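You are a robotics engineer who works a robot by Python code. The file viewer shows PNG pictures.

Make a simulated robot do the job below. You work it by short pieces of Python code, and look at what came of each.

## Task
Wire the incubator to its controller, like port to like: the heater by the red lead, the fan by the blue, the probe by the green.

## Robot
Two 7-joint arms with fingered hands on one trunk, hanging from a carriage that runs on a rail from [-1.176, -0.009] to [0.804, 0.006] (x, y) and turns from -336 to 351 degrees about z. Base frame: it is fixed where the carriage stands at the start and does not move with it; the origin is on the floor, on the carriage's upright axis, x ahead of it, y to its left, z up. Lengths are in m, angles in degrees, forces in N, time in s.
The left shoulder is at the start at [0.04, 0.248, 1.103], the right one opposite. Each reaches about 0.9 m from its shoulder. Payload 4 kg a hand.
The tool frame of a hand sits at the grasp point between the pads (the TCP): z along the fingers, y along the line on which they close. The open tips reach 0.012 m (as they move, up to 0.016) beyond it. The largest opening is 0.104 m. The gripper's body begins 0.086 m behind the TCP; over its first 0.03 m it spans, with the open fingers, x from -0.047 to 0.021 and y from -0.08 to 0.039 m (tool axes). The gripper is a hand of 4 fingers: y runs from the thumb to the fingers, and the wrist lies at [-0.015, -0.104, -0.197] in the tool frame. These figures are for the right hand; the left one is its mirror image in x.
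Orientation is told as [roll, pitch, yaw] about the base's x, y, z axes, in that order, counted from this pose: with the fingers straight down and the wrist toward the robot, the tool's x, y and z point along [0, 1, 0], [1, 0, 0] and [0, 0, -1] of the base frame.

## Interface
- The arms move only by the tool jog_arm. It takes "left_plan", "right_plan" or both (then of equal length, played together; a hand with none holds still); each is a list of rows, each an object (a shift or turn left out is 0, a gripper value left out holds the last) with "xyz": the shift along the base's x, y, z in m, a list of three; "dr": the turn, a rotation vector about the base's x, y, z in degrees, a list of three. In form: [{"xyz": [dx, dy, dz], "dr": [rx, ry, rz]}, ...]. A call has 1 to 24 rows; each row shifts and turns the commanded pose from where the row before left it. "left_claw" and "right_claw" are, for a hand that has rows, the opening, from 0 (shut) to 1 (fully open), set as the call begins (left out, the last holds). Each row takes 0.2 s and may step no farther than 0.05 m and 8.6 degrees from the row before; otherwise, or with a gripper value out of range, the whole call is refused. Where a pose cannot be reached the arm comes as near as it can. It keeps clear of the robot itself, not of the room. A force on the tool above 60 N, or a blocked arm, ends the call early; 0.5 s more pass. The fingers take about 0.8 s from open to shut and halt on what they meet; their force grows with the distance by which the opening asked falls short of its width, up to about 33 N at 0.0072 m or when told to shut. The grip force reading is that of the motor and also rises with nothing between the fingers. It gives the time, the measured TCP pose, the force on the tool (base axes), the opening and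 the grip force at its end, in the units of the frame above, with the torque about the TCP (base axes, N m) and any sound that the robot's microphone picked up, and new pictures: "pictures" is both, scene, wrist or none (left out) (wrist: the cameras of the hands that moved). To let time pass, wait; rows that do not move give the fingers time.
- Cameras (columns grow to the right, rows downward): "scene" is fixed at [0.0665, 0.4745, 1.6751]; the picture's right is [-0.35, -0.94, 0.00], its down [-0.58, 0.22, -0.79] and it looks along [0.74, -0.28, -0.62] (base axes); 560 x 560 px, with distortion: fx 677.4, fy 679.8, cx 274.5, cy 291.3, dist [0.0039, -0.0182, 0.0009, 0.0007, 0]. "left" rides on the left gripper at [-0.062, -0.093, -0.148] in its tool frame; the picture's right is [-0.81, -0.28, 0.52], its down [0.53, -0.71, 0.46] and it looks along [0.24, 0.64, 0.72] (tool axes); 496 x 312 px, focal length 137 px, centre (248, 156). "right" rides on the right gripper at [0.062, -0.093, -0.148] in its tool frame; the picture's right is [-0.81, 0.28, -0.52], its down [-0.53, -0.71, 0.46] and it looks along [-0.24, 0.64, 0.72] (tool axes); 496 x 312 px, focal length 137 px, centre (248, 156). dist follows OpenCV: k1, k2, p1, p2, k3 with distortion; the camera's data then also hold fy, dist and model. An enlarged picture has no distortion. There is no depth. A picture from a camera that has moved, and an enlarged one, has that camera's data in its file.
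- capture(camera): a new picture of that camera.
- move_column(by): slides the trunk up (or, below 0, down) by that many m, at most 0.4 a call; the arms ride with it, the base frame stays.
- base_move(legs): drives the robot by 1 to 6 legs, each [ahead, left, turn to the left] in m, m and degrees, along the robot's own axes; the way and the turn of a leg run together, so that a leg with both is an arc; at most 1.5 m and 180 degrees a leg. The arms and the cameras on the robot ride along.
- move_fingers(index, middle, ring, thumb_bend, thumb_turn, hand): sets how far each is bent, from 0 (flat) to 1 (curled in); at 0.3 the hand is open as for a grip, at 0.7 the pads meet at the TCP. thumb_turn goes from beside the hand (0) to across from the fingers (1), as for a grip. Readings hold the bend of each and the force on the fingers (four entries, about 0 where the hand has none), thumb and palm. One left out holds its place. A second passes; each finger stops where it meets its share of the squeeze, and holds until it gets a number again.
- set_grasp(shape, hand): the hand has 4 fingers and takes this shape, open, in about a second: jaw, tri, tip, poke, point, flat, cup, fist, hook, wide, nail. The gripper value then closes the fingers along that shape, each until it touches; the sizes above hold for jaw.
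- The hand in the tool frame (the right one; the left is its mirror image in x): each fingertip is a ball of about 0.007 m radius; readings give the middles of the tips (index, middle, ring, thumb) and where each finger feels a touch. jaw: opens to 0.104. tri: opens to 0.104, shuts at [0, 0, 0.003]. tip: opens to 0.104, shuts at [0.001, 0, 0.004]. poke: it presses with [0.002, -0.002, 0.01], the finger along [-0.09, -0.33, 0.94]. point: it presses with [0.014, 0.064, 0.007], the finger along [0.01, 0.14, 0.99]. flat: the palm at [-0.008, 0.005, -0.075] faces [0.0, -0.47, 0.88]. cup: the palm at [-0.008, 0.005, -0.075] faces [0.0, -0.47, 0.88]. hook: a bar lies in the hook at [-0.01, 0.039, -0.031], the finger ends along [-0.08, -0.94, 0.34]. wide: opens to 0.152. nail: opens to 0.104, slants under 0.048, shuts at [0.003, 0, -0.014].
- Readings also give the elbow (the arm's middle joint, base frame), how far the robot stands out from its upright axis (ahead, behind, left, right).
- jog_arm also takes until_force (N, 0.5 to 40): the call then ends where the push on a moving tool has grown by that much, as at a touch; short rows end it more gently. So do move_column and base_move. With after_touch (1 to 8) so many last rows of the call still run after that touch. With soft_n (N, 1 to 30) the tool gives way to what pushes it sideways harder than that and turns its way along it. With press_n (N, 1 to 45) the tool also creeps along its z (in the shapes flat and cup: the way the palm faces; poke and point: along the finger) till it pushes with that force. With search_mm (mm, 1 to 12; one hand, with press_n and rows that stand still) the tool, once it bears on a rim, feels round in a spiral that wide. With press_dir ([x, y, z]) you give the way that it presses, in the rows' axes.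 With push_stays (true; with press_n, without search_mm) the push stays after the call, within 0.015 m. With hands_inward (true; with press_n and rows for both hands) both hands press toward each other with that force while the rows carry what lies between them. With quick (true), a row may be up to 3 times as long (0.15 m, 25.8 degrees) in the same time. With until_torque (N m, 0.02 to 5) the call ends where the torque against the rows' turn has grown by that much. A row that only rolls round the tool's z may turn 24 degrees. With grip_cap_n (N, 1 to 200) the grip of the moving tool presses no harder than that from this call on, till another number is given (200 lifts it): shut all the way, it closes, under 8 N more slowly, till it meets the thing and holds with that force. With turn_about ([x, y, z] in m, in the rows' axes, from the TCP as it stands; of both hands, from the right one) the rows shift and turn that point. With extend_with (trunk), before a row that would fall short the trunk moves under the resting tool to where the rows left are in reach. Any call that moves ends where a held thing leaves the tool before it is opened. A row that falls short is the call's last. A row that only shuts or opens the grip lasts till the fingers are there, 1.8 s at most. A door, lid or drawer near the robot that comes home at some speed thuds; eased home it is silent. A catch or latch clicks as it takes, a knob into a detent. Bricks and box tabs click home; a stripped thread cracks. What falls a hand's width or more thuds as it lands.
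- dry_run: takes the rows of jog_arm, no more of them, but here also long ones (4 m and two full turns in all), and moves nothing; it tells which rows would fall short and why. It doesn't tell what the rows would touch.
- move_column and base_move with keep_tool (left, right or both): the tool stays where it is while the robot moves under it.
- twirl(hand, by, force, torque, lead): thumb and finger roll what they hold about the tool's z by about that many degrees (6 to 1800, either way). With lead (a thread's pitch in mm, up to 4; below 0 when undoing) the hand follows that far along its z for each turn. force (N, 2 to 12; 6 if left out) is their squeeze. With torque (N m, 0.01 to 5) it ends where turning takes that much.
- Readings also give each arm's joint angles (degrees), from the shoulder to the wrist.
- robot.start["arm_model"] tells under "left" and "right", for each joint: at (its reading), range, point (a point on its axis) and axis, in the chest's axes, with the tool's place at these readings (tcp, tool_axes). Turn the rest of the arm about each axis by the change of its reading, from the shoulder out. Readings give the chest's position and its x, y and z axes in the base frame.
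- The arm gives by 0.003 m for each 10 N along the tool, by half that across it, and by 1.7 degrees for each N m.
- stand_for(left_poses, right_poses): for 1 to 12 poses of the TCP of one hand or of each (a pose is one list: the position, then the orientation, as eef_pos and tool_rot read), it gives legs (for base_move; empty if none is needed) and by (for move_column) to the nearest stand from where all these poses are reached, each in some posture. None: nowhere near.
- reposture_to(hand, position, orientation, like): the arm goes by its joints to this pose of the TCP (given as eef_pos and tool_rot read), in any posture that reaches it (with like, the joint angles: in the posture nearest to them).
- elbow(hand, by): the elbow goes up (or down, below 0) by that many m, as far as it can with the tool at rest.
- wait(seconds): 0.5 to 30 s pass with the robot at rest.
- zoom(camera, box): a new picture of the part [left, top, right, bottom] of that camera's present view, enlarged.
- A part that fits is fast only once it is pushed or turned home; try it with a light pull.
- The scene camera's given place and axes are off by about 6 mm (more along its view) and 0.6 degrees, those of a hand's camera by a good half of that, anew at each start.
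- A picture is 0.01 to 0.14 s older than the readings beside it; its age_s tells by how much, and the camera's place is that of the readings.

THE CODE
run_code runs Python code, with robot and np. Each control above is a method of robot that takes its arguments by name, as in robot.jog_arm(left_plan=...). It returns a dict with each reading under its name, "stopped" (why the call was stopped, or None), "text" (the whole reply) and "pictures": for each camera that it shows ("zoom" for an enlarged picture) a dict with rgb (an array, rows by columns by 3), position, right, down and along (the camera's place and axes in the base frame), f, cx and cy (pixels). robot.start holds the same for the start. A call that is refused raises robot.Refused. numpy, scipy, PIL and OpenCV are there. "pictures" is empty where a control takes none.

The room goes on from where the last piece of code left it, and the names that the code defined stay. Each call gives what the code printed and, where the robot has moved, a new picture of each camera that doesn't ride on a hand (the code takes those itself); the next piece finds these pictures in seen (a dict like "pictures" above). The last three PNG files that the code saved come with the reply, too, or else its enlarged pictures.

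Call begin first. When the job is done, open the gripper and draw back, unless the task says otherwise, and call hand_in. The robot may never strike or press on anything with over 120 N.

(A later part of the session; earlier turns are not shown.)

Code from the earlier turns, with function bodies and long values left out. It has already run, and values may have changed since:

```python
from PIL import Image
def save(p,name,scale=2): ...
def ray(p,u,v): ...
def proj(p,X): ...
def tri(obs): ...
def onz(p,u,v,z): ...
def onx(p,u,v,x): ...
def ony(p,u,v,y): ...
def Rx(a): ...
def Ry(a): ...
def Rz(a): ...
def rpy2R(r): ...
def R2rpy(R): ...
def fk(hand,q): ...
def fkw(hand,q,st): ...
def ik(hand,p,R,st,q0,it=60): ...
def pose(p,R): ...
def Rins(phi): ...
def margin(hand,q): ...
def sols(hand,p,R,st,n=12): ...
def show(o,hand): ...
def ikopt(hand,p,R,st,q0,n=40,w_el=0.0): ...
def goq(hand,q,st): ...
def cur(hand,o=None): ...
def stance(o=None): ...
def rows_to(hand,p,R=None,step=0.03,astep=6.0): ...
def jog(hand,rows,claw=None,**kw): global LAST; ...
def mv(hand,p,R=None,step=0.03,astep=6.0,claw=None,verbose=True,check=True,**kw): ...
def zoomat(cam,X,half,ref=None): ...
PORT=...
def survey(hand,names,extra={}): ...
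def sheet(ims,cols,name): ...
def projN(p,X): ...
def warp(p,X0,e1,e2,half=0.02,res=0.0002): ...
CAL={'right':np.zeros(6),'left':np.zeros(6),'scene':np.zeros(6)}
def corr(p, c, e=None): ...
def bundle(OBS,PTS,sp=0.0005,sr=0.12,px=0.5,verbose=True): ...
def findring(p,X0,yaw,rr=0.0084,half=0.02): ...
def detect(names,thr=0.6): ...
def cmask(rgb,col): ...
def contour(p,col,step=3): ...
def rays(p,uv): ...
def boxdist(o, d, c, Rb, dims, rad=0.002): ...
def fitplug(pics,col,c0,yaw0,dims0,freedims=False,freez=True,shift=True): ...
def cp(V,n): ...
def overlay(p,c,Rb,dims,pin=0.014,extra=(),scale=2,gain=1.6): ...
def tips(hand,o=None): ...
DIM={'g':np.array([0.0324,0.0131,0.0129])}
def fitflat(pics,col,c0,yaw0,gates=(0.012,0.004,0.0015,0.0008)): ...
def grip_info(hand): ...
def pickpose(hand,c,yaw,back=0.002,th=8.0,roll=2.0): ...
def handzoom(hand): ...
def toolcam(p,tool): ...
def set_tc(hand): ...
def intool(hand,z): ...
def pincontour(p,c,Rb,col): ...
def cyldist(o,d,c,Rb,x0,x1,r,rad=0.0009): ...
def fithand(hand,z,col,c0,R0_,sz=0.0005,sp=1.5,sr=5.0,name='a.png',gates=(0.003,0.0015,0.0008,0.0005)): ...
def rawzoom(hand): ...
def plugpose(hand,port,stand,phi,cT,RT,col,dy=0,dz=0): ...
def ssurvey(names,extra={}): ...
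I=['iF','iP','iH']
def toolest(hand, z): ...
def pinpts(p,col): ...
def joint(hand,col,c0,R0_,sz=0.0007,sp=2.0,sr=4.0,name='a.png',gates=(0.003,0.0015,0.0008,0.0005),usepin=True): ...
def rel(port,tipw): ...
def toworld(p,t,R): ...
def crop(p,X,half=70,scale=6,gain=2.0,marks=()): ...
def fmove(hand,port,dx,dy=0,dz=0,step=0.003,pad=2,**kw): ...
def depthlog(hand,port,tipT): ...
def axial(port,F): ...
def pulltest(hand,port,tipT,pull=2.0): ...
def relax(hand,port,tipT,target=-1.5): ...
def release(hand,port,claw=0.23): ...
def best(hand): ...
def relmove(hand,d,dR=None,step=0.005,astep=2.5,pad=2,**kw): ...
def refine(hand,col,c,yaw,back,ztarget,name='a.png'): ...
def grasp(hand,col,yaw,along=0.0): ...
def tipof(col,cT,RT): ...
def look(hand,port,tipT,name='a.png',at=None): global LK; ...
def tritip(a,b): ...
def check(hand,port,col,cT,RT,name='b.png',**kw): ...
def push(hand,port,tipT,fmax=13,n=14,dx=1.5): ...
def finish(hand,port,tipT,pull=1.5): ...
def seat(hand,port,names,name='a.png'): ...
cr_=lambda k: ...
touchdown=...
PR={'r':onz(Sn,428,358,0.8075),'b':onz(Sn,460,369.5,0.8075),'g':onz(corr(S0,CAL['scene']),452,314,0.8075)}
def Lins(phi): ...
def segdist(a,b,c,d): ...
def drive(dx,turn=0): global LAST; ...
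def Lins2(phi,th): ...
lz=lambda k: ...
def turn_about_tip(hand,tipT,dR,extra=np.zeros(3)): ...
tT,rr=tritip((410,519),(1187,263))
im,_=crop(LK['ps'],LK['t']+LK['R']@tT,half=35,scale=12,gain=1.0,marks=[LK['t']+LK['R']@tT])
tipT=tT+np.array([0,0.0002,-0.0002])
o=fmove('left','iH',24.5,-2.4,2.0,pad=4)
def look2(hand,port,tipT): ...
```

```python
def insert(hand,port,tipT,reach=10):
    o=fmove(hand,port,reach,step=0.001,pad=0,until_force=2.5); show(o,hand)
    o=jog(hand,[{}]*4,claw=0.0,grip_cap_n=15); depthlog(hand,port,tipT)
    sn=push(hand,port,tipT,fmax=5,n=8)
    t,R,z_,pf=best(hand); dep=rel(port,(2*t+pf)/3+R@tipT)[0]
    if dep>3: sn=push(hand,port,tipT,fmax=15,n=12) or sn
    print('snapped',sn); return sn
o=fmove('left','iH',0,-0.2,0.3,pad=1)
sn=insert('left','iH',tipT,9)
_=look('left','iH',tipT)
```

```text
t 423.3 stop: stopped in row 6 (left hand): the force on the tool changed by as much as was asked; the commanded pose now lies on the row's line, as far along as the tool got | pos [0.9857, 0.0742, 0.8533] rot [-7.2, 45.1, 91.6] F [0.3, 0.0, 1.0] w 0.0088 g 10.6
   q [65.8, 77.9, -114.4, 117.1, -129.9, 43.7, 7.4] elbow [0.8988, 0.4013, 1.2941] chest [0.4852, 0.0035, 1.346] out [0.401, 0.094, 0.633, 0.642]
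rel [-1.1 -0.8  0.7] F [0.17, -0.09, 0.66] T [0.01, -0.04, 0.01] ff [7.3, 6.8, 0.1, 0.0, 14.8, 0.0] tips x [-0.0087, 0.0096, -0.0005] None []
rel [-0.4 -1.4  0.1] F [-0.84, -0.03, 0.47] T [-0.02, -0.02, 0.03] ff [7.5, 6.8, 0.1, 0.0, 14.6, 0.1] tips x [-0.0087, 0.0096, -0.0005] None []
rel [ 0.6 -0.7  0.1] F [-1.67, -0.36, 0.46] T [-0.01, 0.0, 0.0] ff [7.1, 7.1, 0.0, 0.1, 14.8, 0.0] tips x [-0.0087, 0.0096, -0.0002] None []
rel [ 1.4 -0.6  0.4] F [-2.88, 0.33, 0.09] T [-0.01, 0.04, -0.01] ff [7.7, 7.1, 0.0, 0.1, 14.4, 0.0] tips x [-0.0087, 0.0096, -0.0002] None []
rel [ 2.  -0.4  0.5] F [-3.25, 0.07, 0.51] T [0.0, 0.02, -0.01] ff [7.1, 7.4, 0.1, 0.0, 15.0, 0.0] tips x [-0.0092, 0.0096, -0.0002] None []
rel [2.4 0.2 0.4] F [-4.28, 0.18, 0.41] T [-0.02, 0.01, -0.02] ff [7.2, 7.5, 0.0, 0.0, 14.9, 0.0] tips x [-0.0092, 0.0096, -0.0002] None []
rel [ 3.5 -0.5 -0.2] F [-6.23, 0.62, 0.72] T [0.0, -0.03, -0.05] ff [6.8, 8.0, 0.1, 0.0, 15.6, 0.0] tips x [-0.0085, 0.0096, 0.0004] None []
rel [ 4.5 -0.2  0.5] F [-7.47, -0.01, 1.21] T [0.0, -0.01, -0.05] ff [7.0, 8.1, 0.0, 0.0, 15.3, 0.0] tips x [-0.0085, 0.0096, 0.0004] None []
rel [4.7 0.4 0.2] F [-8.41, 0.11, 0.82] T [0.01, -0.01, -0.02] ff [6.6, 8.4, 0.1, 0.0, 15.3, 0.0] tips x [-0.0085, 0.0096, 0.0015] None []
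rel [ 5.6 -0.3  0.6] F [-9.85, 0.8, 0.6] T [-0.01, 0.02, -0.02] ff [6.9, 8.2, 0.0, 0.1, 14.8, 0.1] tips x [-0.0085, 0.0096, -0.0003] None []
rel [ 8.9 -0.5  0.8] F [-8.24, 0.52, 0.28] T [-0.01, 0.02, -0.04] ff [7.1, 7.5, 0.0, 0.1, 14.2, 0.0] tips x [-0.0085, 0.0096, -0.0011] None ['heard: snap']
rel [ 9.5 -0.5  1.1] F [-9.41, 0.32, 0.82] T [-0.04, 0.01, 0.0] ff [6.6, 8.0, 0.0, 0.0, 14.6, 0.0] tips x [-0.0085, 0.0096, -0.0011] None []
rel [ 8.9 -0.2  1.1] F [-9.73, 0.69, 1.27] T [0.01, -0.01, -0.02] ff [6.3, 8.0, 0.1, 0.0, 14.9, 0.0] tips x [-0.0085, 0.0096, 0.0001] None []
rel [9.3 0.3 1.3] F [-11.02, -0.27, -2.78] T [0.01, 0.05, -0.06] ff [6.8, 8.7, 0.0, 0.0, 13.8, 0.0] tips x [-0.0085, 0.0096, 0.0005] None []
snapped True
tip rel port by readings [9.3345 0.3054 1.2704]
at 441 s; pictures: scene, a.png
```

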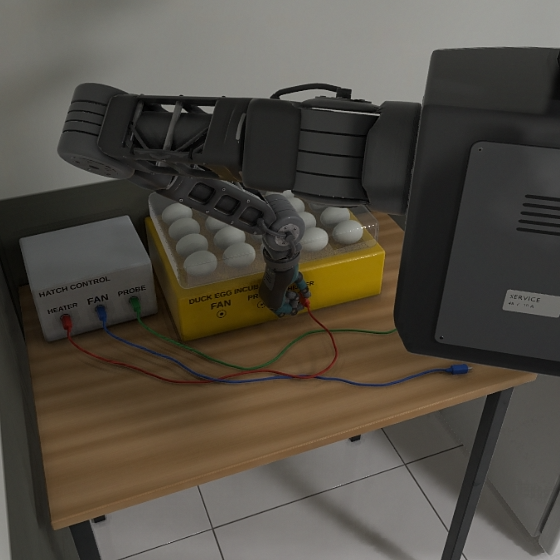

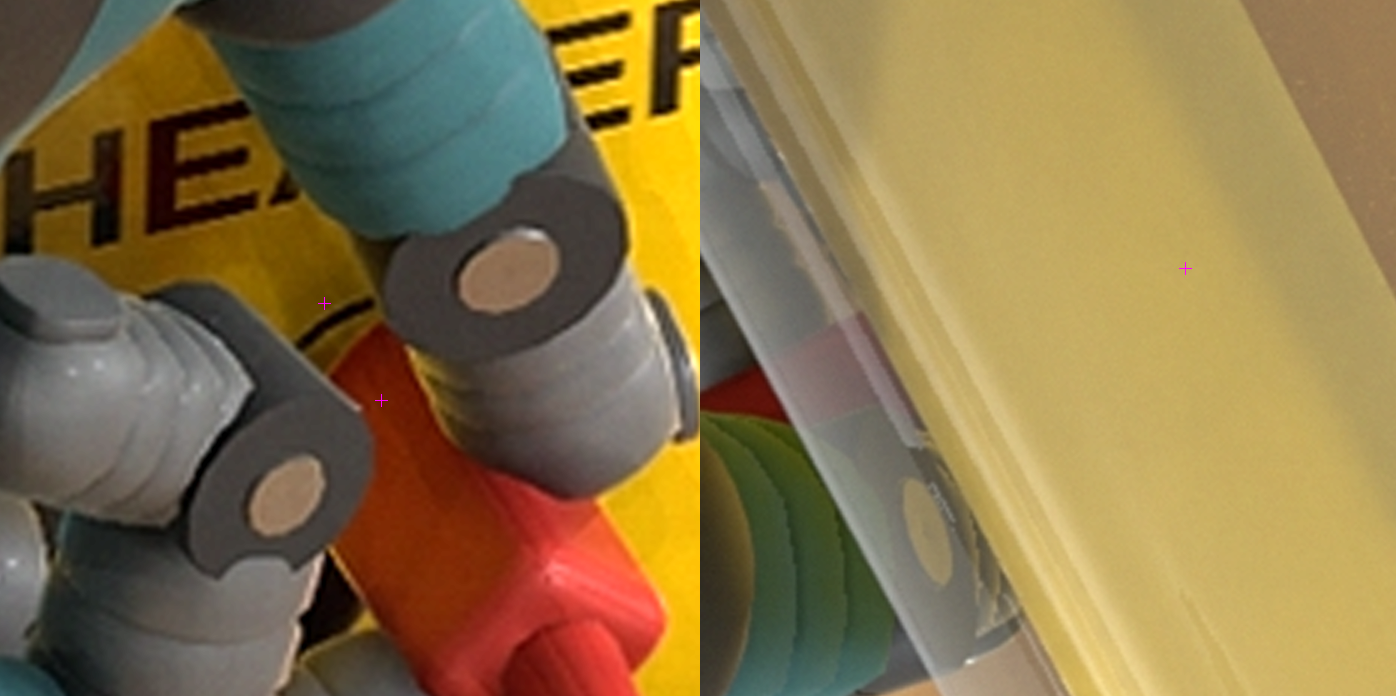

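```python
finish('left','iH',tipT)
o=release('left','iH')
if not o['stopped']:
    p,R=cur('left'); o=mv('left',p+[-0.02,0,0.03],step=0.01); o=mv('left',[0.89,0.08,0.91],Lins2(20,15),step=0.015); V=seat('left','iH',I)
```

```text
rel [9.4 0.5 1. ] F [-8.75, -0.3, -1.44] T [-0.01, -0.04, -0.06] ff [6.6, 8.7, 0.0, 0.1, 14.1, 0.1] tips x [-0.0085, 0.0096, 0.0005] None []
rel [9.4 0.4 1.1] F [-6.25, -1.39, -0.6] T [0.0, -0.05, -0.08] ff [6.4, 8.4, 0.1, 0.0, 14.5, 0.0] tips x [-0.0085, 0.0086, -0.0009] None []
rel [ 8.7 -0.1  1.6] F [-1.86, -0.11, -2.27] T [0.04, -0.01, 0.0] ff [7.0, 7.8, 0.0, 0.1, 13.2, 0.1] tips x [-0.0091, 0.0086, -0.0009] None []
rel [ 8.5 -0.2  1.3] F [-0.61, -0.3, -1.19] T [0.03, -0.02, -0.03] ff [6.8, 7.6, 0.0, 0.1, 13.8, 0.0] tips x [-0.0091, 0.0086, -0.0009] None []
rel [8.3 0.1 1.2] F [1.87, -0.31, -0.55] T [0.02, -0.07, -0.02] ff [6.6, 7.4, 0.1, 0.0, 14.1, 0.0] tips x [-0.0091, 0.0086, -0.0009] None []
-- press again
rel [8.8 0.3 0.9] F [-1.13, -1.05, 0.62] T [0.02, 0.01, -0.02] ff [6.5, 7.3, 0.0, 0.0, 15.0, 0.0] tips x [-0.0079, 0.0086, 0.0006] None []
rel [9.1 0.4 0.1] F [-4.08, -0.79, 1.42] T [-0.04, 0.01, -0.05] ff [6.3, 7.9, 0.0, 0.0, 15.8, 0.0] tips x [-0.0079, 0.0086, 0.0006] None []
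rel [9.8 0.3 0.6] F [-6.4, 0.11, 1.04] T [-0.04, 0.0, -0.03] ff [7.0, 8.1, 0.0, 0.0, 15.5, 0.0] tips x [-0.0079, 0.0086, 0.0006] None []
rel [10.3  0.7  0.3] F [-9.35, 0.6, 1.57] T [-0.04, 0.01, -0.08] ff [6.7, 7.1, 0.2, 0.0, 14.7, 0.1] tips x [-0.0075, 0.0092, 0.0012] None []
-- relax
rel [9.4 1.1 1.2] F [-4.92, -0.35, -1.19] T [0.01, 0.02, -0.04] ff [6.8, 7.0, 0.1, 0.0, 13.8, 0.1] tips x [-0.0081, 0.0092, 0.0002] None []
rel [ 8.8 -0.3  0.7] F [-2.0, 0.37, -1.75] T [0.03, 0.0, -0.06] ff [7.3, 7.5, 0.0, 0.0, 12.5, 0.0] tips x [-0.0081, 0.0092, -0.0009] None []
t 459.5 stop: None | pos [0.9971, 0.0738, 0.855] rot [-7.2, 45.2, 91.4] F [-0.2, 0.3, 0.0] w 0.0237 g 0.1
   q [65.5, 77.9, -112.9, 115.7, -127.4, 43.6, 4.6] elbow [0.899, 0.3977, 1.2974] chest [0.4844, 0.0039, 1.3454] out [0.41, 0.094, 0.632, 0.642]
  ff [0.0, 0.1, 0.0, 0.0, 0.0, 0.0] tips [[-0.0079, 0.0188, 0.0041], [0.0084, 0.0195, 0.0042], [-0.0001, -0.0205, 0.004]] touch None
t 461.6 stop: None | pos [0.9936, 0.0971, 0.8751] rot [-7.3, 45.2, 91.4] F [0.4, -0.2, 0.4] w 0.0236 g 0.0
   q [66.3, 83.9, -112.3, 119.6, -125.9, 44.4, 0.7] elbow [0.8766, 0.4251, 1.3115] chest [0.4844, 0.004, 1.3454] out [0.394, 0.094, 0.638, 0.642]
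t 462.8 stop: None | pos [0.9731, 0.0949, 0.9058] rot [-7.3, 45.2, 91.4] F [-0.1, -0.2, 0.2] w 0.0236 g 0.0
   q [67.1, 88.2, -110.6, 126.5, -126.4, 48.5, 1.6] elbow [0.864, 0.4401, 1.3201] chest [0.4844, 0.0039, 1.3454] out [0.379, 0.094, 0.641, 0.642]
t 464.5 stop: None | pos [0.8897, 0.0829, 0.9098] rot [-15.1, 20.1, 89.9] F [0.0, -0.3, -0.2] w 0.0236 g 0.0
   q [66.0, 66.5, -113.4, 135.4, -135.8, 88.8, 31.6] elbow [0.9306, 0.3486, 1.2737] chest [0.4856, 0.0034, 1.3487] out [0.348, 0.094, 0.606, 0.642]
at 465 s; pictures: scene, a.png
```

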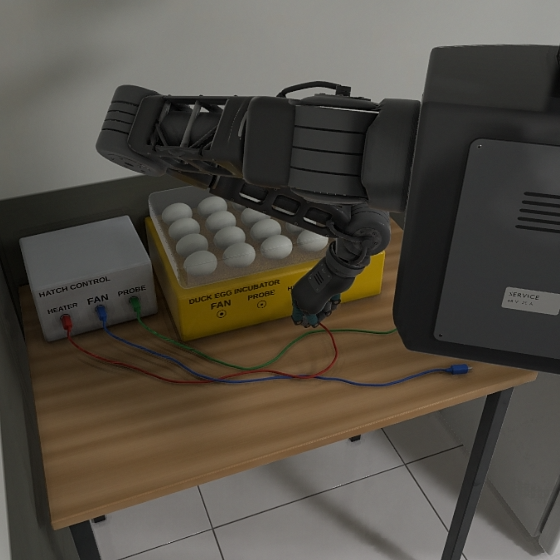

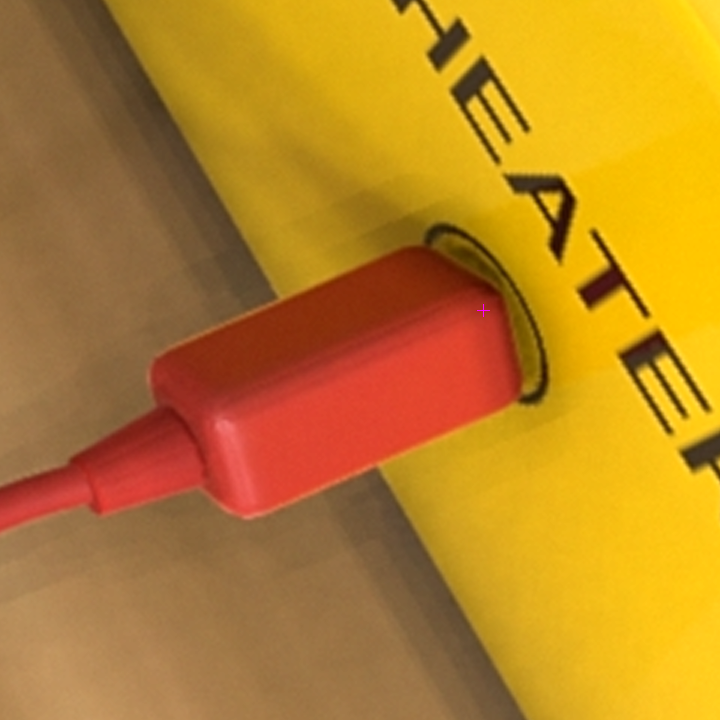

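```python
Sn=corr(robot.capture(camera='scene')['pictures']['scene'],CAL['scene'])
cb,yb=fitflat([corr(zoomat('scene',PR['b'],47),CAL['scene'])],'b',PR['b'],-95)
pp,Rk=pickpose('left',cb,yb,back=0.0)
o=mv('left',[0.85,-0.03,0.89],Rz(40)@Rk,claw=0.26)
o=mv('left',[pp[0],pp[1],0.86],Rk)
o=mv('left',[pp[0],pp[1],0.832],Rk,step=0.01); o=jog('left',[{}]*2)
cb,yb,Rk=refine('left','b',cb,yb,0.001,0.820,name='b.png')
touchdown('left','b',cb,yb)
```

```text
fit [ 0.7647 -0.1341] -103.6 n 62 rms mm 0.18
t 467.3 stop: None | pos [0.8505, -0.0317, 0.8881] rot [-7.7, -1.9, 26.2] F [-0.7, 0.3, 0.3] w 0.0259 g 0.2
   q [72.6, 32.4, -126.7, 126.1, -146.2, 102.8, -7.4] elbow [0.9643, 0.1654, 1.243] chest [0.4857, 0.003, 1.3477] out [0.387, 0.094, 0.479, 0.642]
t 469.2 stop: None | pos [0.766, -0.133, 0.8616] rot [-8.1, -2.0, -13.6] F [-0.1, -0.2, -0.1] w 0.0259 g 0.0
   q [74.4, 13.0, -134.4, 120.5, -159.1, 91.4, -25.1] elbow [0.9369, 0.0602, 1.2398] chest [0.486, 0.0034, 1.3477] out [0.423, 0.094, 0.375, 0.642]
t 470.3 stop: None | pos [0.7633, -0.1336, 0.832] rot [-8.2, -2.0, -13.5] F [0.3, 0.1, 0.3] w 0.0259 g 0.1
   q [71.2, 11.4, -136.1, 115.7, -161.2, 89.5, -24.0] elbow [0.9257, 0.0553, 1.2222] chest [0.4859, 0.0032, 1.3477] out [0.418, 0.094, 0.364, 0.642]
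fit [ 0.7662 -0.136 ] -103.3 n 57 rms mm 0.18
correction mm [  4.257   -0.6502 -12.3589]
t 474.2 stop: stopped in row 9 (left hand): the force on the tool changed by as much as was asked; the commanded pose now lies on the row's line, as far along as the tool got | pos [0.7681, -0.1353, 0.8132] rot [-8.2, -2.0, -13.5] F [-0.1, 0.4, 0.8] w 0.0264 g 0.0
   q [67.4, 13.2, -134.7, 112.3, -164.3, 88.3, -26.6] elbow [0.9244, 0.0697, 1.2002] chest [0.4844, 0.0028, 1.346] out [0.408, 0.094, 0.372, 0.642]
  ff [0.1, 0.4, 0.0, 0.0, 0.1, 0.1] tips [[-0.008, 0.0201, 0.0048], [0.0086, 0.02, 0.005], [-0.0001, -0.0224, 0.0032]] touch [None, [0.013, 0.0188, 0.0113], None, None]
[ 0.768  -0.1364  0.813 ] [ 0.7671 -0.1352  0.8129]
fit [ 0.7658 -0.1362] -103.9 n 67 rms mm 0.21
plug in tool [ 0.0004 -0.0024  0.0054]
at 474 s; pictures: scene, b.png, a.png
```

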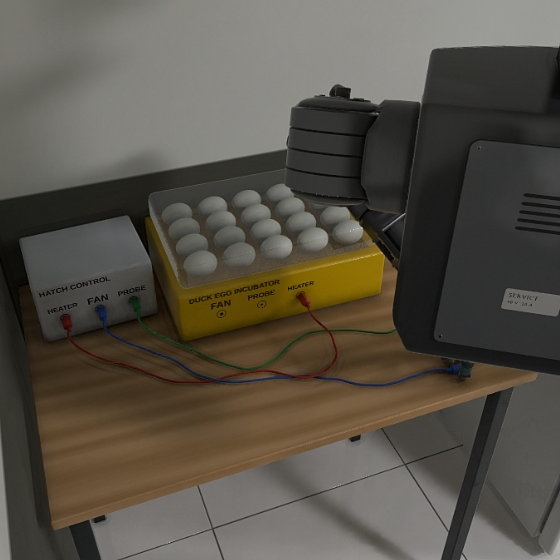

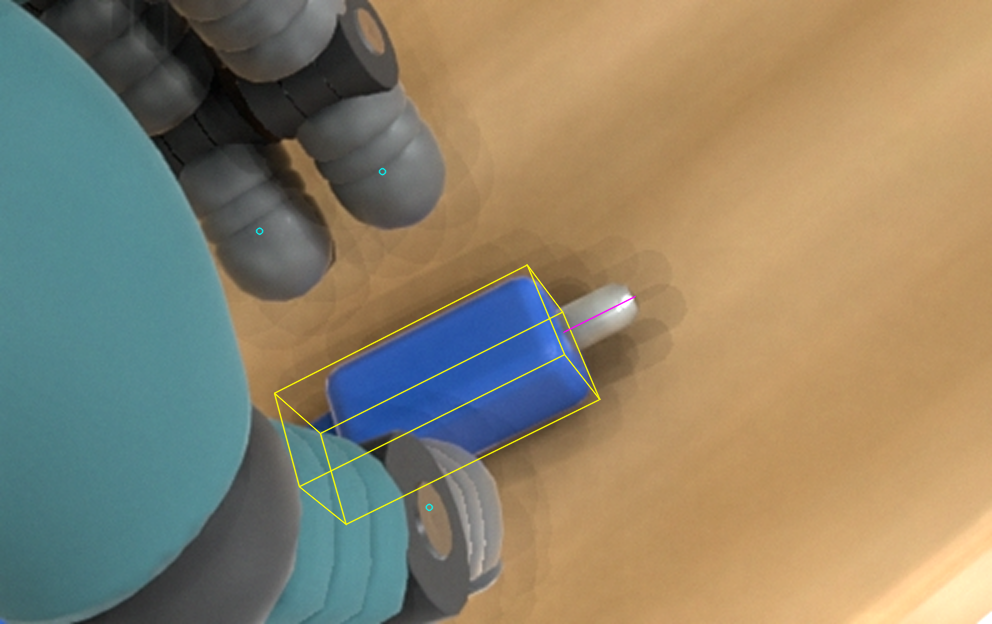

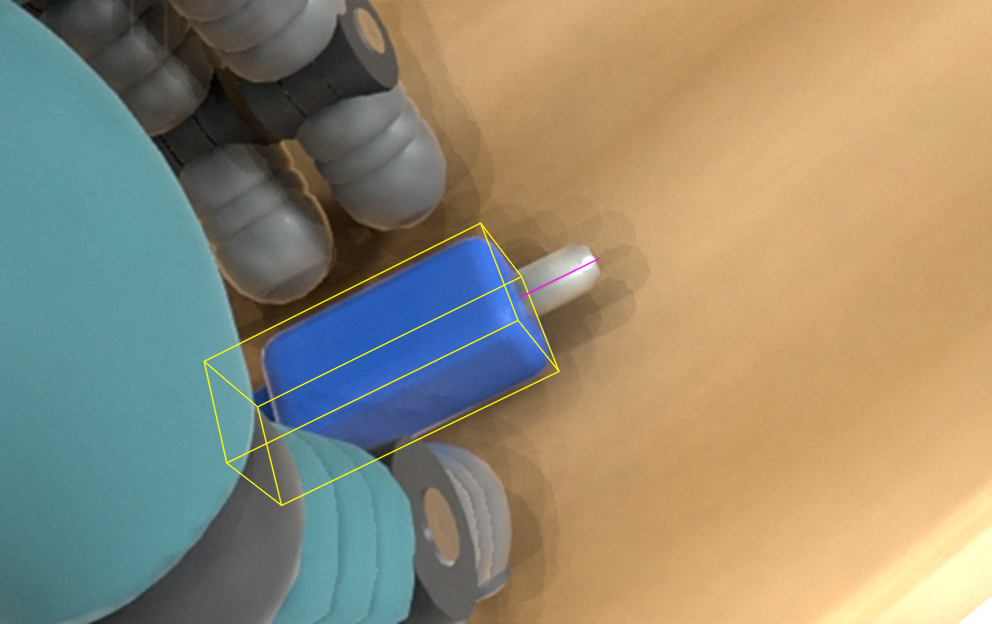

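```python
DIM['b']=np.array([0.0326,0.0132,0.0131])
ok=grasp('left','b',yb,0.0013)
if ok:
    RT0=Rk.T@Rz(yb); cT,RT=fithand('left',rawzoom('left'),'b',np.array([0.0005,-0.002,0.006]),RT0,sp=0.5,name='c.png')
    cT=cT+[0,0.0015,0.0007]; tipT=tipof('b',cT,RT)
    p,R=plugpose('left','iF',0.03,-34,cT,RT,'b'); print(p,R2rpy(R),'wrist',p+R@[0.015,-0.104,-0.197])
    q,okk=ik('left',p,R,stance(),[60,95,-110,125,-135,45,10]); print(okk,np.round(q),fkw('left',q,stance())[2][3])
```

```text
t 476.5 stop: None | pos [0.7677, -0.1359, 0.8124] rot [-8.2, -2.0, -13.5] F [0.1, 0.6, -0.8] w 0.0108 g 7.2
   q [67.4, 13.1, -134.6, 112.2, -164.3, 88.3, -26.7] elbow [0.9244, 0.0697, 1.2002] chest [0.4844, 0.0028, 1.3461] out [0.408, 0.094, 0.371, 0.642]
  ff [3.6, 3.3, 0.1, 0.0, 6.9, 0.0] tips [[-0.0086, 0.0111, 0.0043], [0.0089, 0.0109, 0.0038], [-0.0006, -0.0141, 0.0035]] touch [[-0.009, 0.0058, 0.0035], [0.0092, 0.006, 0.0041], None, [0.0002, -0.0087, 0.0027]]
None [0.7676, -0.1361, 0.818] 0.0108
  ff [3.5, 3.2, 0.0, 0.1, 6.9, 0.0] tips [[-0.0086, 0.0111, 0.0043], [0.0089, 0.0109, 0.0038], [-0.0006, -0.0141, 0.0035]] touch [[-0.0088, 0.0061, 0.0041], [0.0086, 0.0058, 0.0038], None, [-0.0007, -0.0075, 0.0034]]
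None [0.7685, -0.1365, 0.822] 0.0092
  ff [4.8, 4.4, 0.0, 0.0, 9.2, 0.0] tips [[-0.0086, 0.0111, 0.0043], [0.0092, 0.0107, 0.0045], [0.0001, -0.0125, 0.0023]] touch [[-0.0091, 0.0062, 0.0039], [0.0085, 0.006, 0.0037], None, [-0.0006, -0.0084, 0.0027]]
t 483.7 stop: None | pos [0.7662, -0.1368, 0.8596] rot [-8.2, -2.0, -13.5] F [-0.9, 0.1, -0.4] w 0.0089 g 10.0
   q [72.0, 15.1, -132.2, 119.8, -161.0, 91.9, -28.0] elbow [0.9387, 0.073, 1.2278] chest [0.4844, 0.0029, 1.3461] out [0.418, 0.094, 0.384, 0.642]
  ff [5.2, 4.3, 0.0, 0.1, 9.4, 0.0] tips [[-0.008, 0.01, 0.0038], [0.0092, 0.0107, 0.0045], [-0.0001, -0.0139, 0.0033]] touch [[-0.0087, 0.006, 0.0042], [0.0092, 0.0064, 0.004], None, [0.0005, -0.0081, 0.0034]]
in hand: d mm [-0.436  -0.3484 -0.0859] deg [-1.166   0.016  -1.4335] n 65 33 | c [ 0.0009 -0.0024  0.006 ] axis [-0.9901 -0.025   0.1383] tip [-0.0248 -0.003   0.0096]
[0.9572 0.2347 0.8537] [-7.0963 30.8227 91.6243] wrist [0.9178 0.2435 1.0732]
True [  57.   95. -112.  122. -133.   50.   -3.] [0.832  0.4616 1.3374]
at 484 s; pictures: scene, b.png, c.png
```

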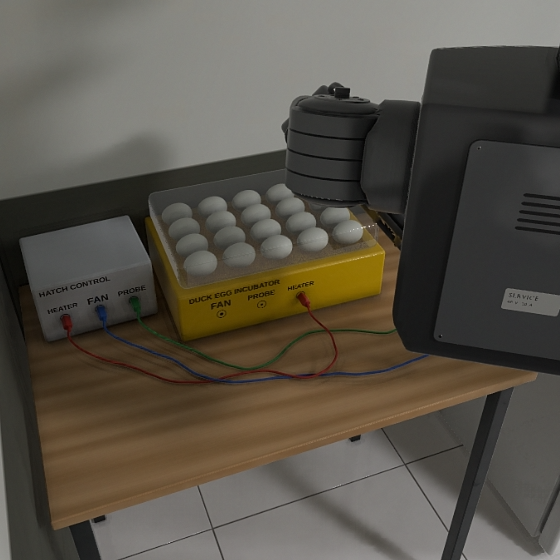

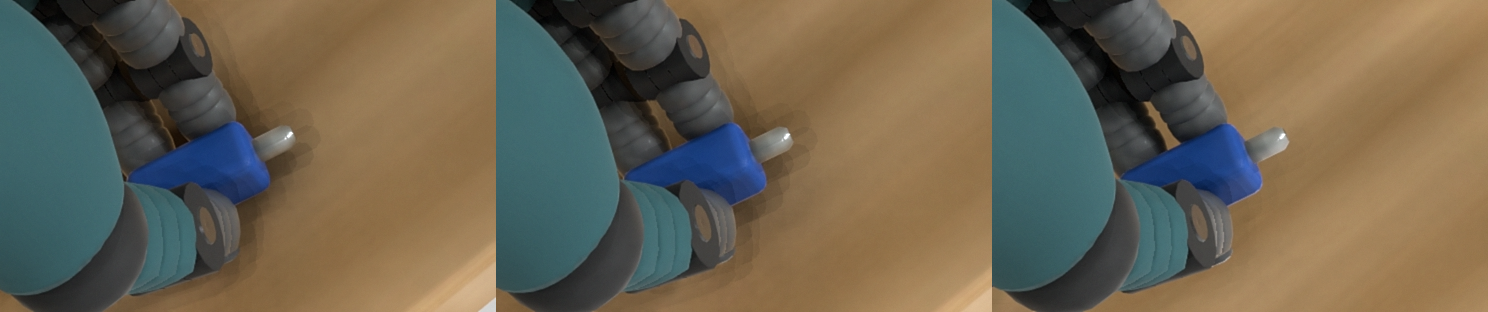

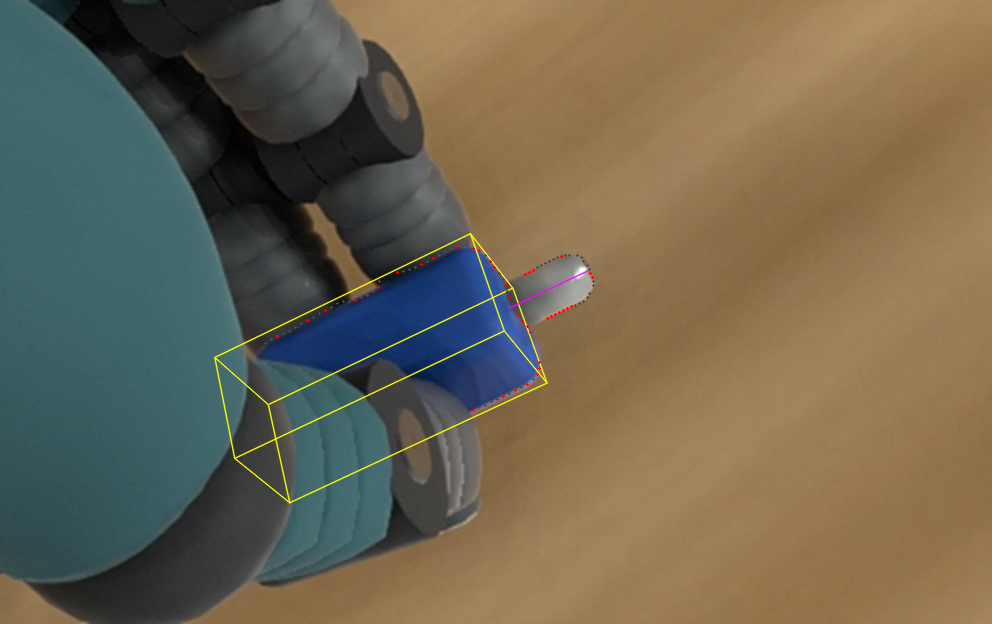

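```python
Rm=Rx(18)@R
o=mv('left',[0.85,-0.04,0.875],Rz(50)@Rk,step=0.006,astep=2.5); grip_info('left')
o=mv('left',[0.90,0.09,0.885],Rm,step=0.006,astep=2.5); grip_info('left'); print(o['left_force'])
s_=robot.capture(camera='scene')['pictures']['scene']; save(s_,'c.png',1)
o=mv('left',p+[-0.03,-0.015,0.015],R,step=0.006,astep=2.5); grip_info('left')
o=mv('left',p,R,step=0.005); o=jog('left',[{}]*3); grip_info('left'); print(o['left_mean force'])
look2('left','iF',tipT)
```

```text
t 488.5 stop: None | pos [0.8515, -0.0396, 0.873] rot [-7.9, -2.2, 37.1] F [0.0, -0.6, -0.2] w 0.0093 g 9.6
   q [68.3, 29.9, -121.5, 119.9, -140.3, 105.4, -1.4] elbow [0.9568, 0.1543, 1.2196] chest [0.4838, 0.0041, 1.3453] out [0.384, 0.094, 0.463, 0.642]
  ff [4.9, 4.8, 0.1, 0.0, 9.7, 0.0] tips [[-0.0093, 0.0113, 0.0035], [0.0073, 0.0108, 0.0037], [0.0004, -0.0133, 0.0028]] touch [[-0.0098, 0.0062, 0.0034], [0.0083, 0.0063, 0.0027], None, [0.0, -0.008, 0.0028]]
t 493.7 stop: None | pos [0.9, 0.0907, 0.8858] rot [-7.7, 12.6, 91.2] F [0.0, -0.4, 0.1] w 0.0094 g 10.1
   q [63.5, 63.3, -108.9, 127.1, -125.9, 91.0, 22.4] elbow [0.9368, 0.3312, 1.26] chest [0.4838, 0.0042, 1.3454] out [0.387, 0.094, 0.597, 0.642]
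  ff [5.5, 4.2, 0.0, 0.0, 9.6, 0.0] tips [[-0.0078, 0.0095, 0.0044], [0.0089, 0.0113, 0.0037], [0.0014, -0.0144, 0.0027]] touch [[-0.0082, 0.0068, 0.0044], [0.009, 0.0059, 0.0046], None, [0.0007, -0.0081, 0.0031]]
[0.0, -0.4, 0.1]
t 498.8 stop: None | pos [0.9259, 0.2184, 0.871] rot [-7.2, 31.0, 91.5] F [-0.3, 1.3, -0.6] w 0.0093 g 9.8
   q [57.0, 97.3, -112.3, 129.4, -137.3, 53.1, 1.6] elbow [0.8242, 0.4671, 1.3436] chest [0.4838, 0.0041, 1.3453] out [0.301, 0.094, 0.644, 0.642]
  ff [5.3, 4.3, 0.0, 0.0, 9.5, 0.0] tips [[-0.0078, 0.0095, 0.0044], [0.0089, 0.0113, 0.0037], [0.0003, -0.0138, 0.0024]] touch [[-0.0084, 0.0057, 0.0041], [0.0094, 0.0058, 0.0038], None, [-0.0007, -0.0086, 0.0031]]
t 500.8 stop: None | pos [0.9568, 0.2345, 0.8528] rot [-7.2, 31.1, 91.5] F [-0.1, 0.6, 0.0] w 0.0093 g 10.5
   q [56.6, 95.3, -111.4, 122.2, -133.4, 49.2, -3.2] elbow [0.8312, 0.46, 1.3321] chest [0.4838, 0.0042, 1.3454] out [0.318, 0.094, 0.642, 0.642]
  ff [5.2, 4.4, 0.0, 0.0, 9.6, 0.0] tips [[-0.0078, 0.0095, 0.0044], [0.0089, 0.0113, 0.0037], [0.0003, -0.0138, 0.0024]] touch [[-0.0085, 0.0052, 0.0044], [0.0084, 0.0051, 0.004], None, [0.0004, -0.0081, 0.0032]]
[0.2, 0.09, -0.23]
tip rel port by readings [-30.8586  -0.3441  -1.1566]
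at 502 s; pictures: scene, c.png, a.png, b.png
```

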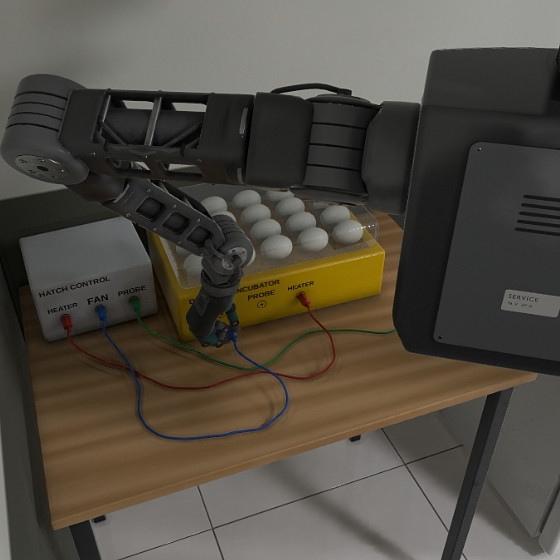

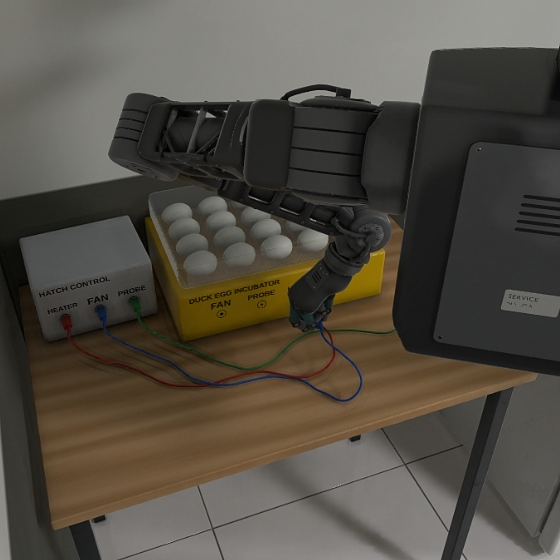

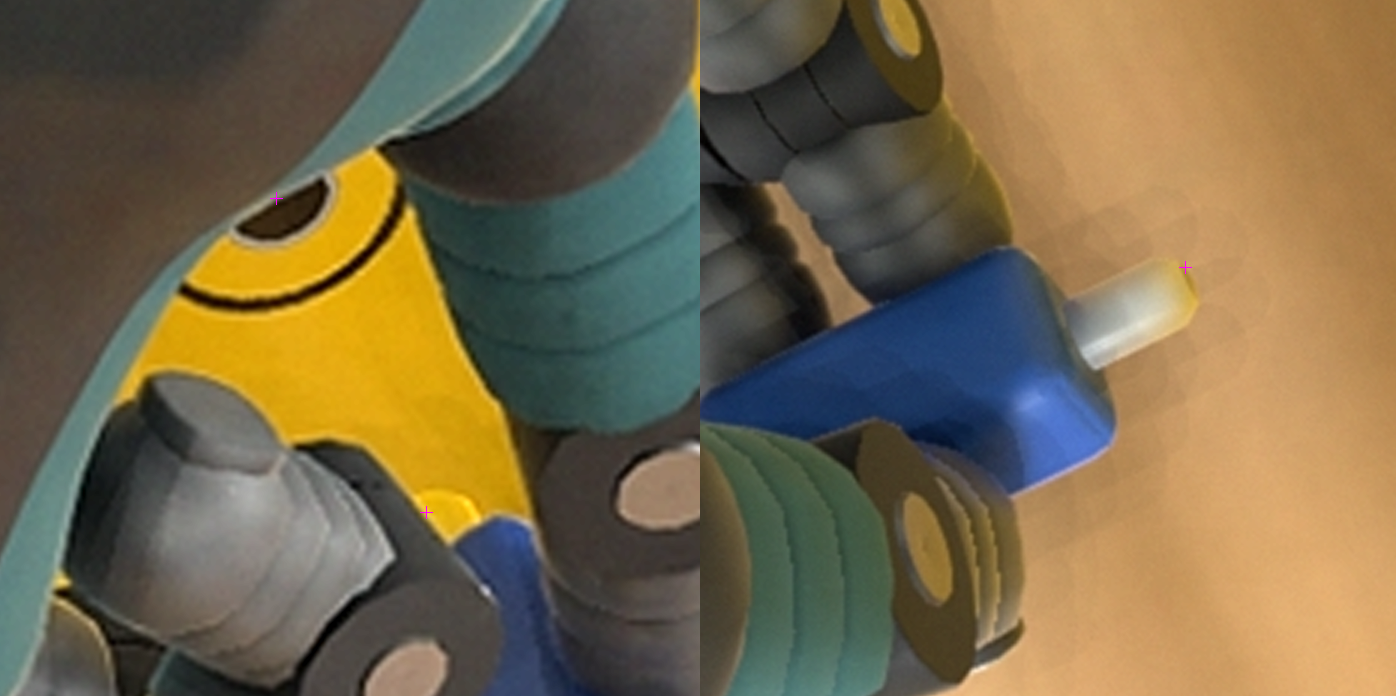

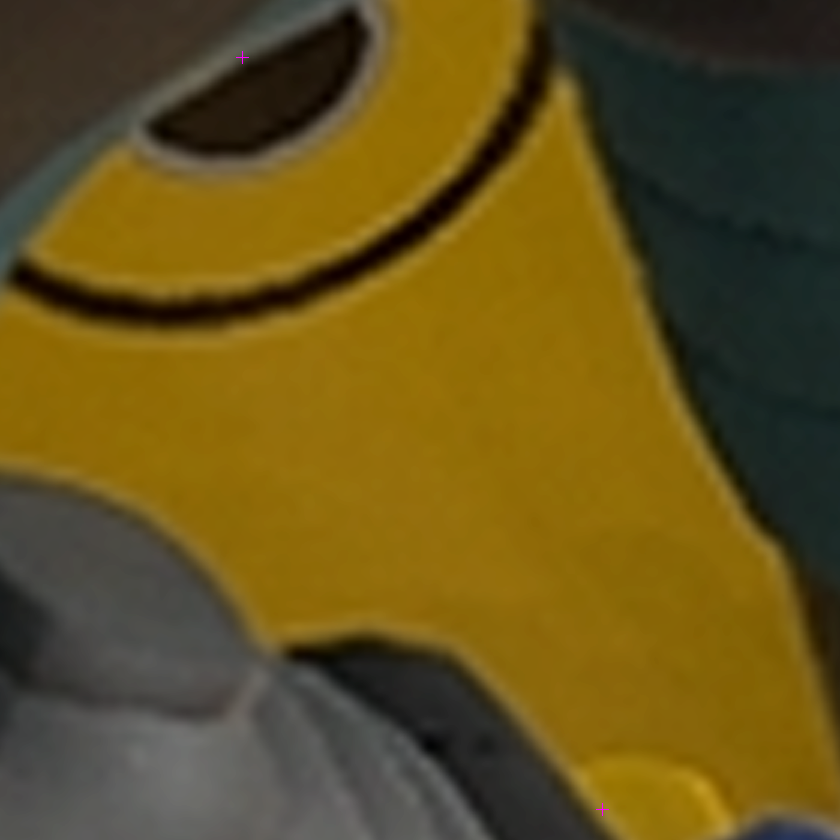

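```python
tT,rr=tritip((428,511),(1185,289))
tipT=(tT+tipT)/2; rr=rel('iF',LK['t']+LK['R']@tipT); print(rr)
o=fmove('left','iF',-5-rr[0],-rr[1],-rr[2],pad=4); depthlog('left','iF',tipT)
look2('left','iF',tipT)
```

```text
tri [0.0007, 0.0007] rel [-31.3784  -1.0424  -0.7325] in tool [-0.0243 -0.0023  0.0102]
[-31.1185  -0.6933  -0.9446]
rel [-3.5  0.6 -1. ] F [0.08, -0.38, -0.06] T [0.0, -0.02, -0.01] ff [5.3, 4.4, 0.0, 0.2, 9.5, 0.0] tips x [-0.0078, 0.0089, 0.0003] None []
tip rel port by readings [-3.481   0.6493 -1.0326]
at 504 s; pictures: scene, a.png, b.png
```

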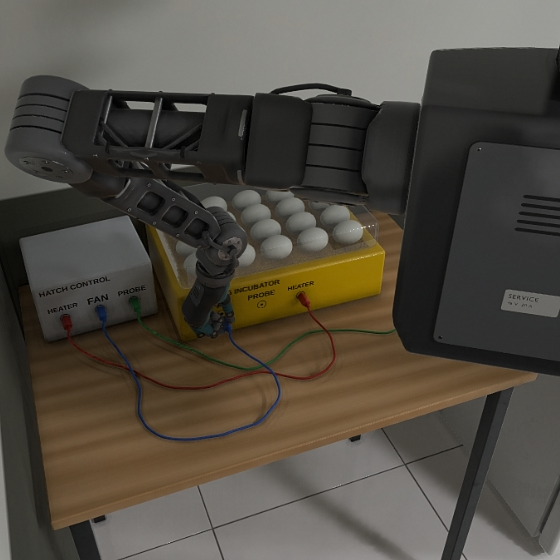

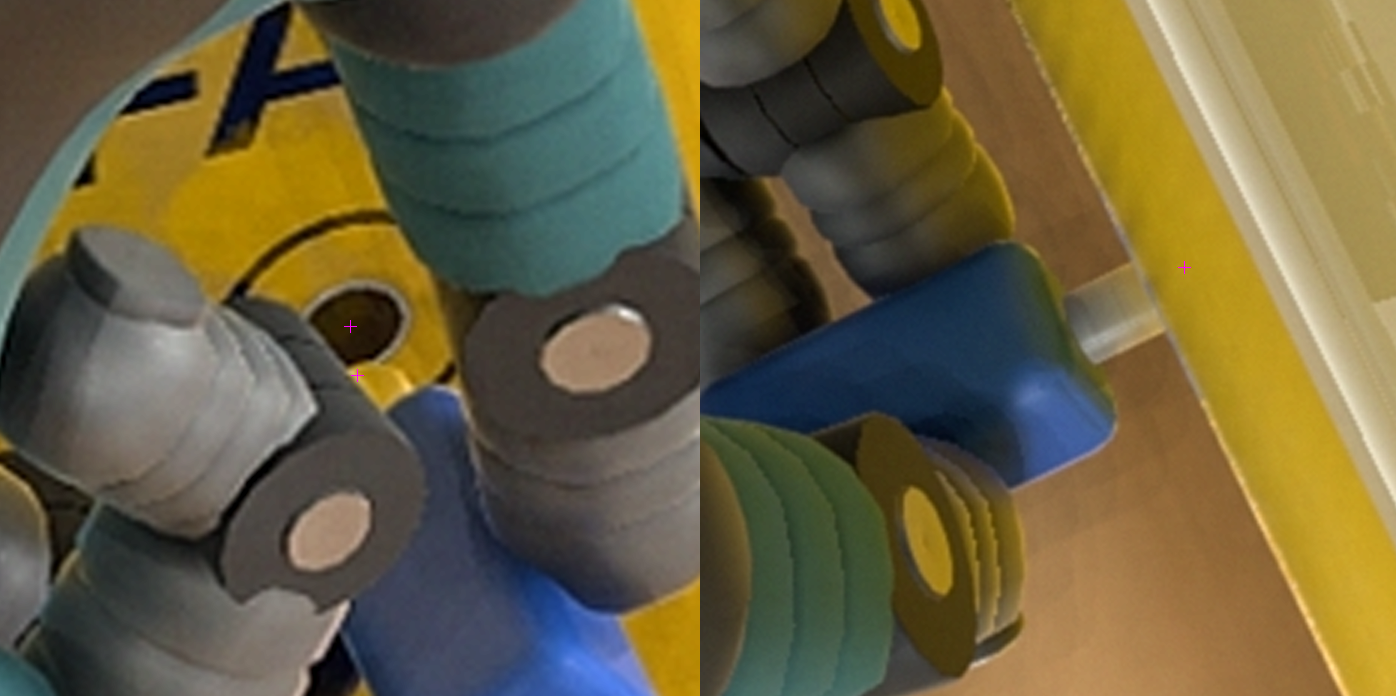

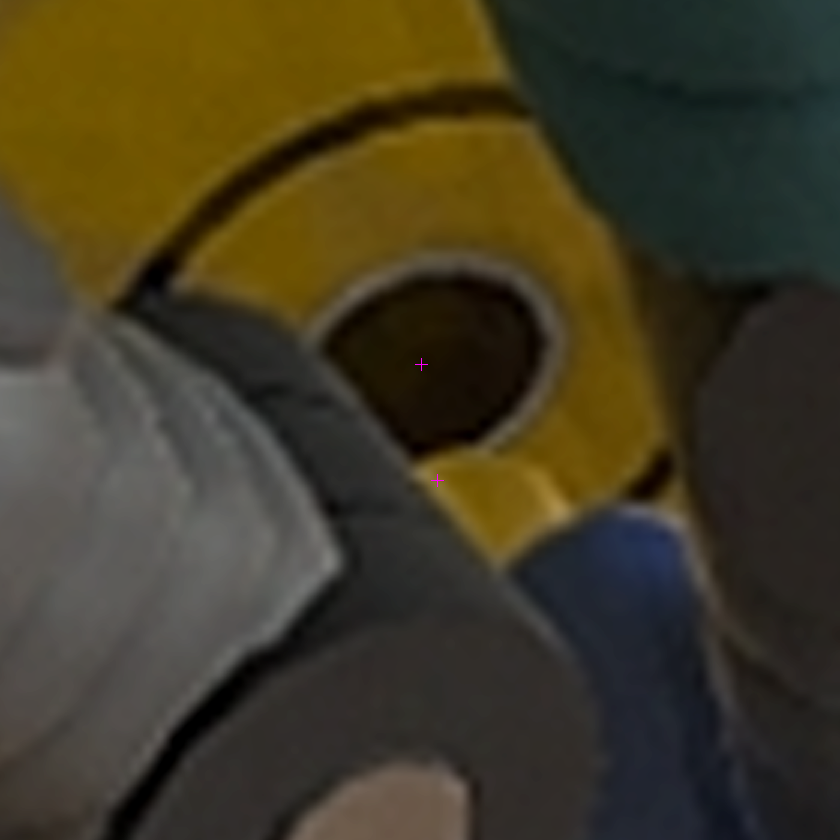

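```python
o=fmove('left','iF',0,-0.7,0.8,pad=1)
sn=insert('left','iF',tipT,8)
_=look('left','iF',tipT)
```

```text
t 507.0 stop: stopped in row 8 (left hand): the force on the tool changed by as much as was asked; the commanded pose now lies on the row's line, as far along as the tool got | pos [0.9892, 0.2357, 0.8535] rot [-7.2, 31.1, 91.5] F [-1.4, 0.3, 0.2] w 0.0096 g 9.9
   q [57.4, 93.9, -108.8, 117.7, -127.8, 49.2, -8.5] elbow [0.839, 0.4557, 1.3337] chest [0.4838, 0.0041, 1.3454] out [0.343, 0.094, 0.64, 0.642]
rel [0.7 0.  0. ] F [-0.8, 0.48, 0.2] T [0.01, 0.05, -0.01] ff [7.2, 6.9, 0.1, 0.1, 13.4, 0.0] tips x [-0.009, 0.0097, 0.0003] None []
rel [ 1.8  0.7 -0.4] F [-3.72, 0.32, 0.23] T [0.04, 0.04, 0.0] ff [6.9, 7.0, 0.0, 0.1, 13.7, 0.0] tips x [-0.009, 0.0097, 0.0003] None []
rel [ 2.5 -0.  -0.6] F [-4.48, 0.26, 0.38] T [-0.03, 0.0, -0.01] ff [7.1, 7.2, 0.0, 0.1, 14.4, 0.1] tips x [-0.009, 0.0097, 0.0003] None []
rel [ 3.8  0.1 -0.8] F [-5.88, 0.28, 0.99] T [-0.02, 0.0, -0.02] ff [7.2, 7.4, 0.0, 0.0, 15.2, 0.1] tips x [-0.009, 0.0097, 0.0016] None []
rel [ 3.9  0.4 -0.2] F [-6.93, -0.28, 0.77] T [0.01, 0.03, -0.06] ff [7.2, 7.1, 0.1, 0.0, 15.3, 0.1] tips x [-0.009, 0.0097, 0.001] None []
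rel [ 4.3 -0.3 -0.3] F [-8.18, 0.2, 0.67] T [0.0, 0.03, -0.02] ff [7.9, 7.2, 0.1, 0.0, 15.2, 0.0] tips x [-0.009, 0.0097, 0.0003] None []
rel [ 5.5  0.9 -0.4] F [-9.71, 0.2, 0.8] T [0.0, -0.01, -0.05] ff [7.0, 7.1, 0.0, 0.1, 15.1, 0.1] tips x [-0.0076, 0.0097, 0.0001] None []
rel [ 8.4 -0.1  0.7] F [-8.22, -0.34, 1.28] T [0.02, -0.01, -0.04] ff [8.0, 6.5, 0.0, 0.1, 15.0, 0.1] tips x [-0.0076, 0.0097, 0.0001] None ['heard: snap']
rel [ 9.7 -0.1  0.1] F [-8.53, 0.15, 1.05] T [-0.01, -0.01, -0.06] ff [7.4, 7.4, 0.0, 0.0, 15.1, 0.0] tips x [-0.0078, 0.0097, -0.0004] None []
rel [10.3 -0.1 -0.1] F [-9.99, 0.34, 1.17] T [-0.04, 0.02, -0.03] ff [7.3, 8.0, 0.0, 0.0, 15.5, 0.0] tips x [-0.0078, 0.0097, 0.0012] None []
rel [ 9.6 -0.3  0.2] F [-12.4, 0.59, 2.34] T [0.01, 0.03, -0.02] ff [7.8, 7.8, 0.0, 0.0, 16.2, 0.1] tips x [-0.0082, 0.0097, 0.0009] None []
snapped True
tip rel port by readings [ 9.5634 -0.3148  0.1884]
at 521 s; pictures: scene, a.png
```

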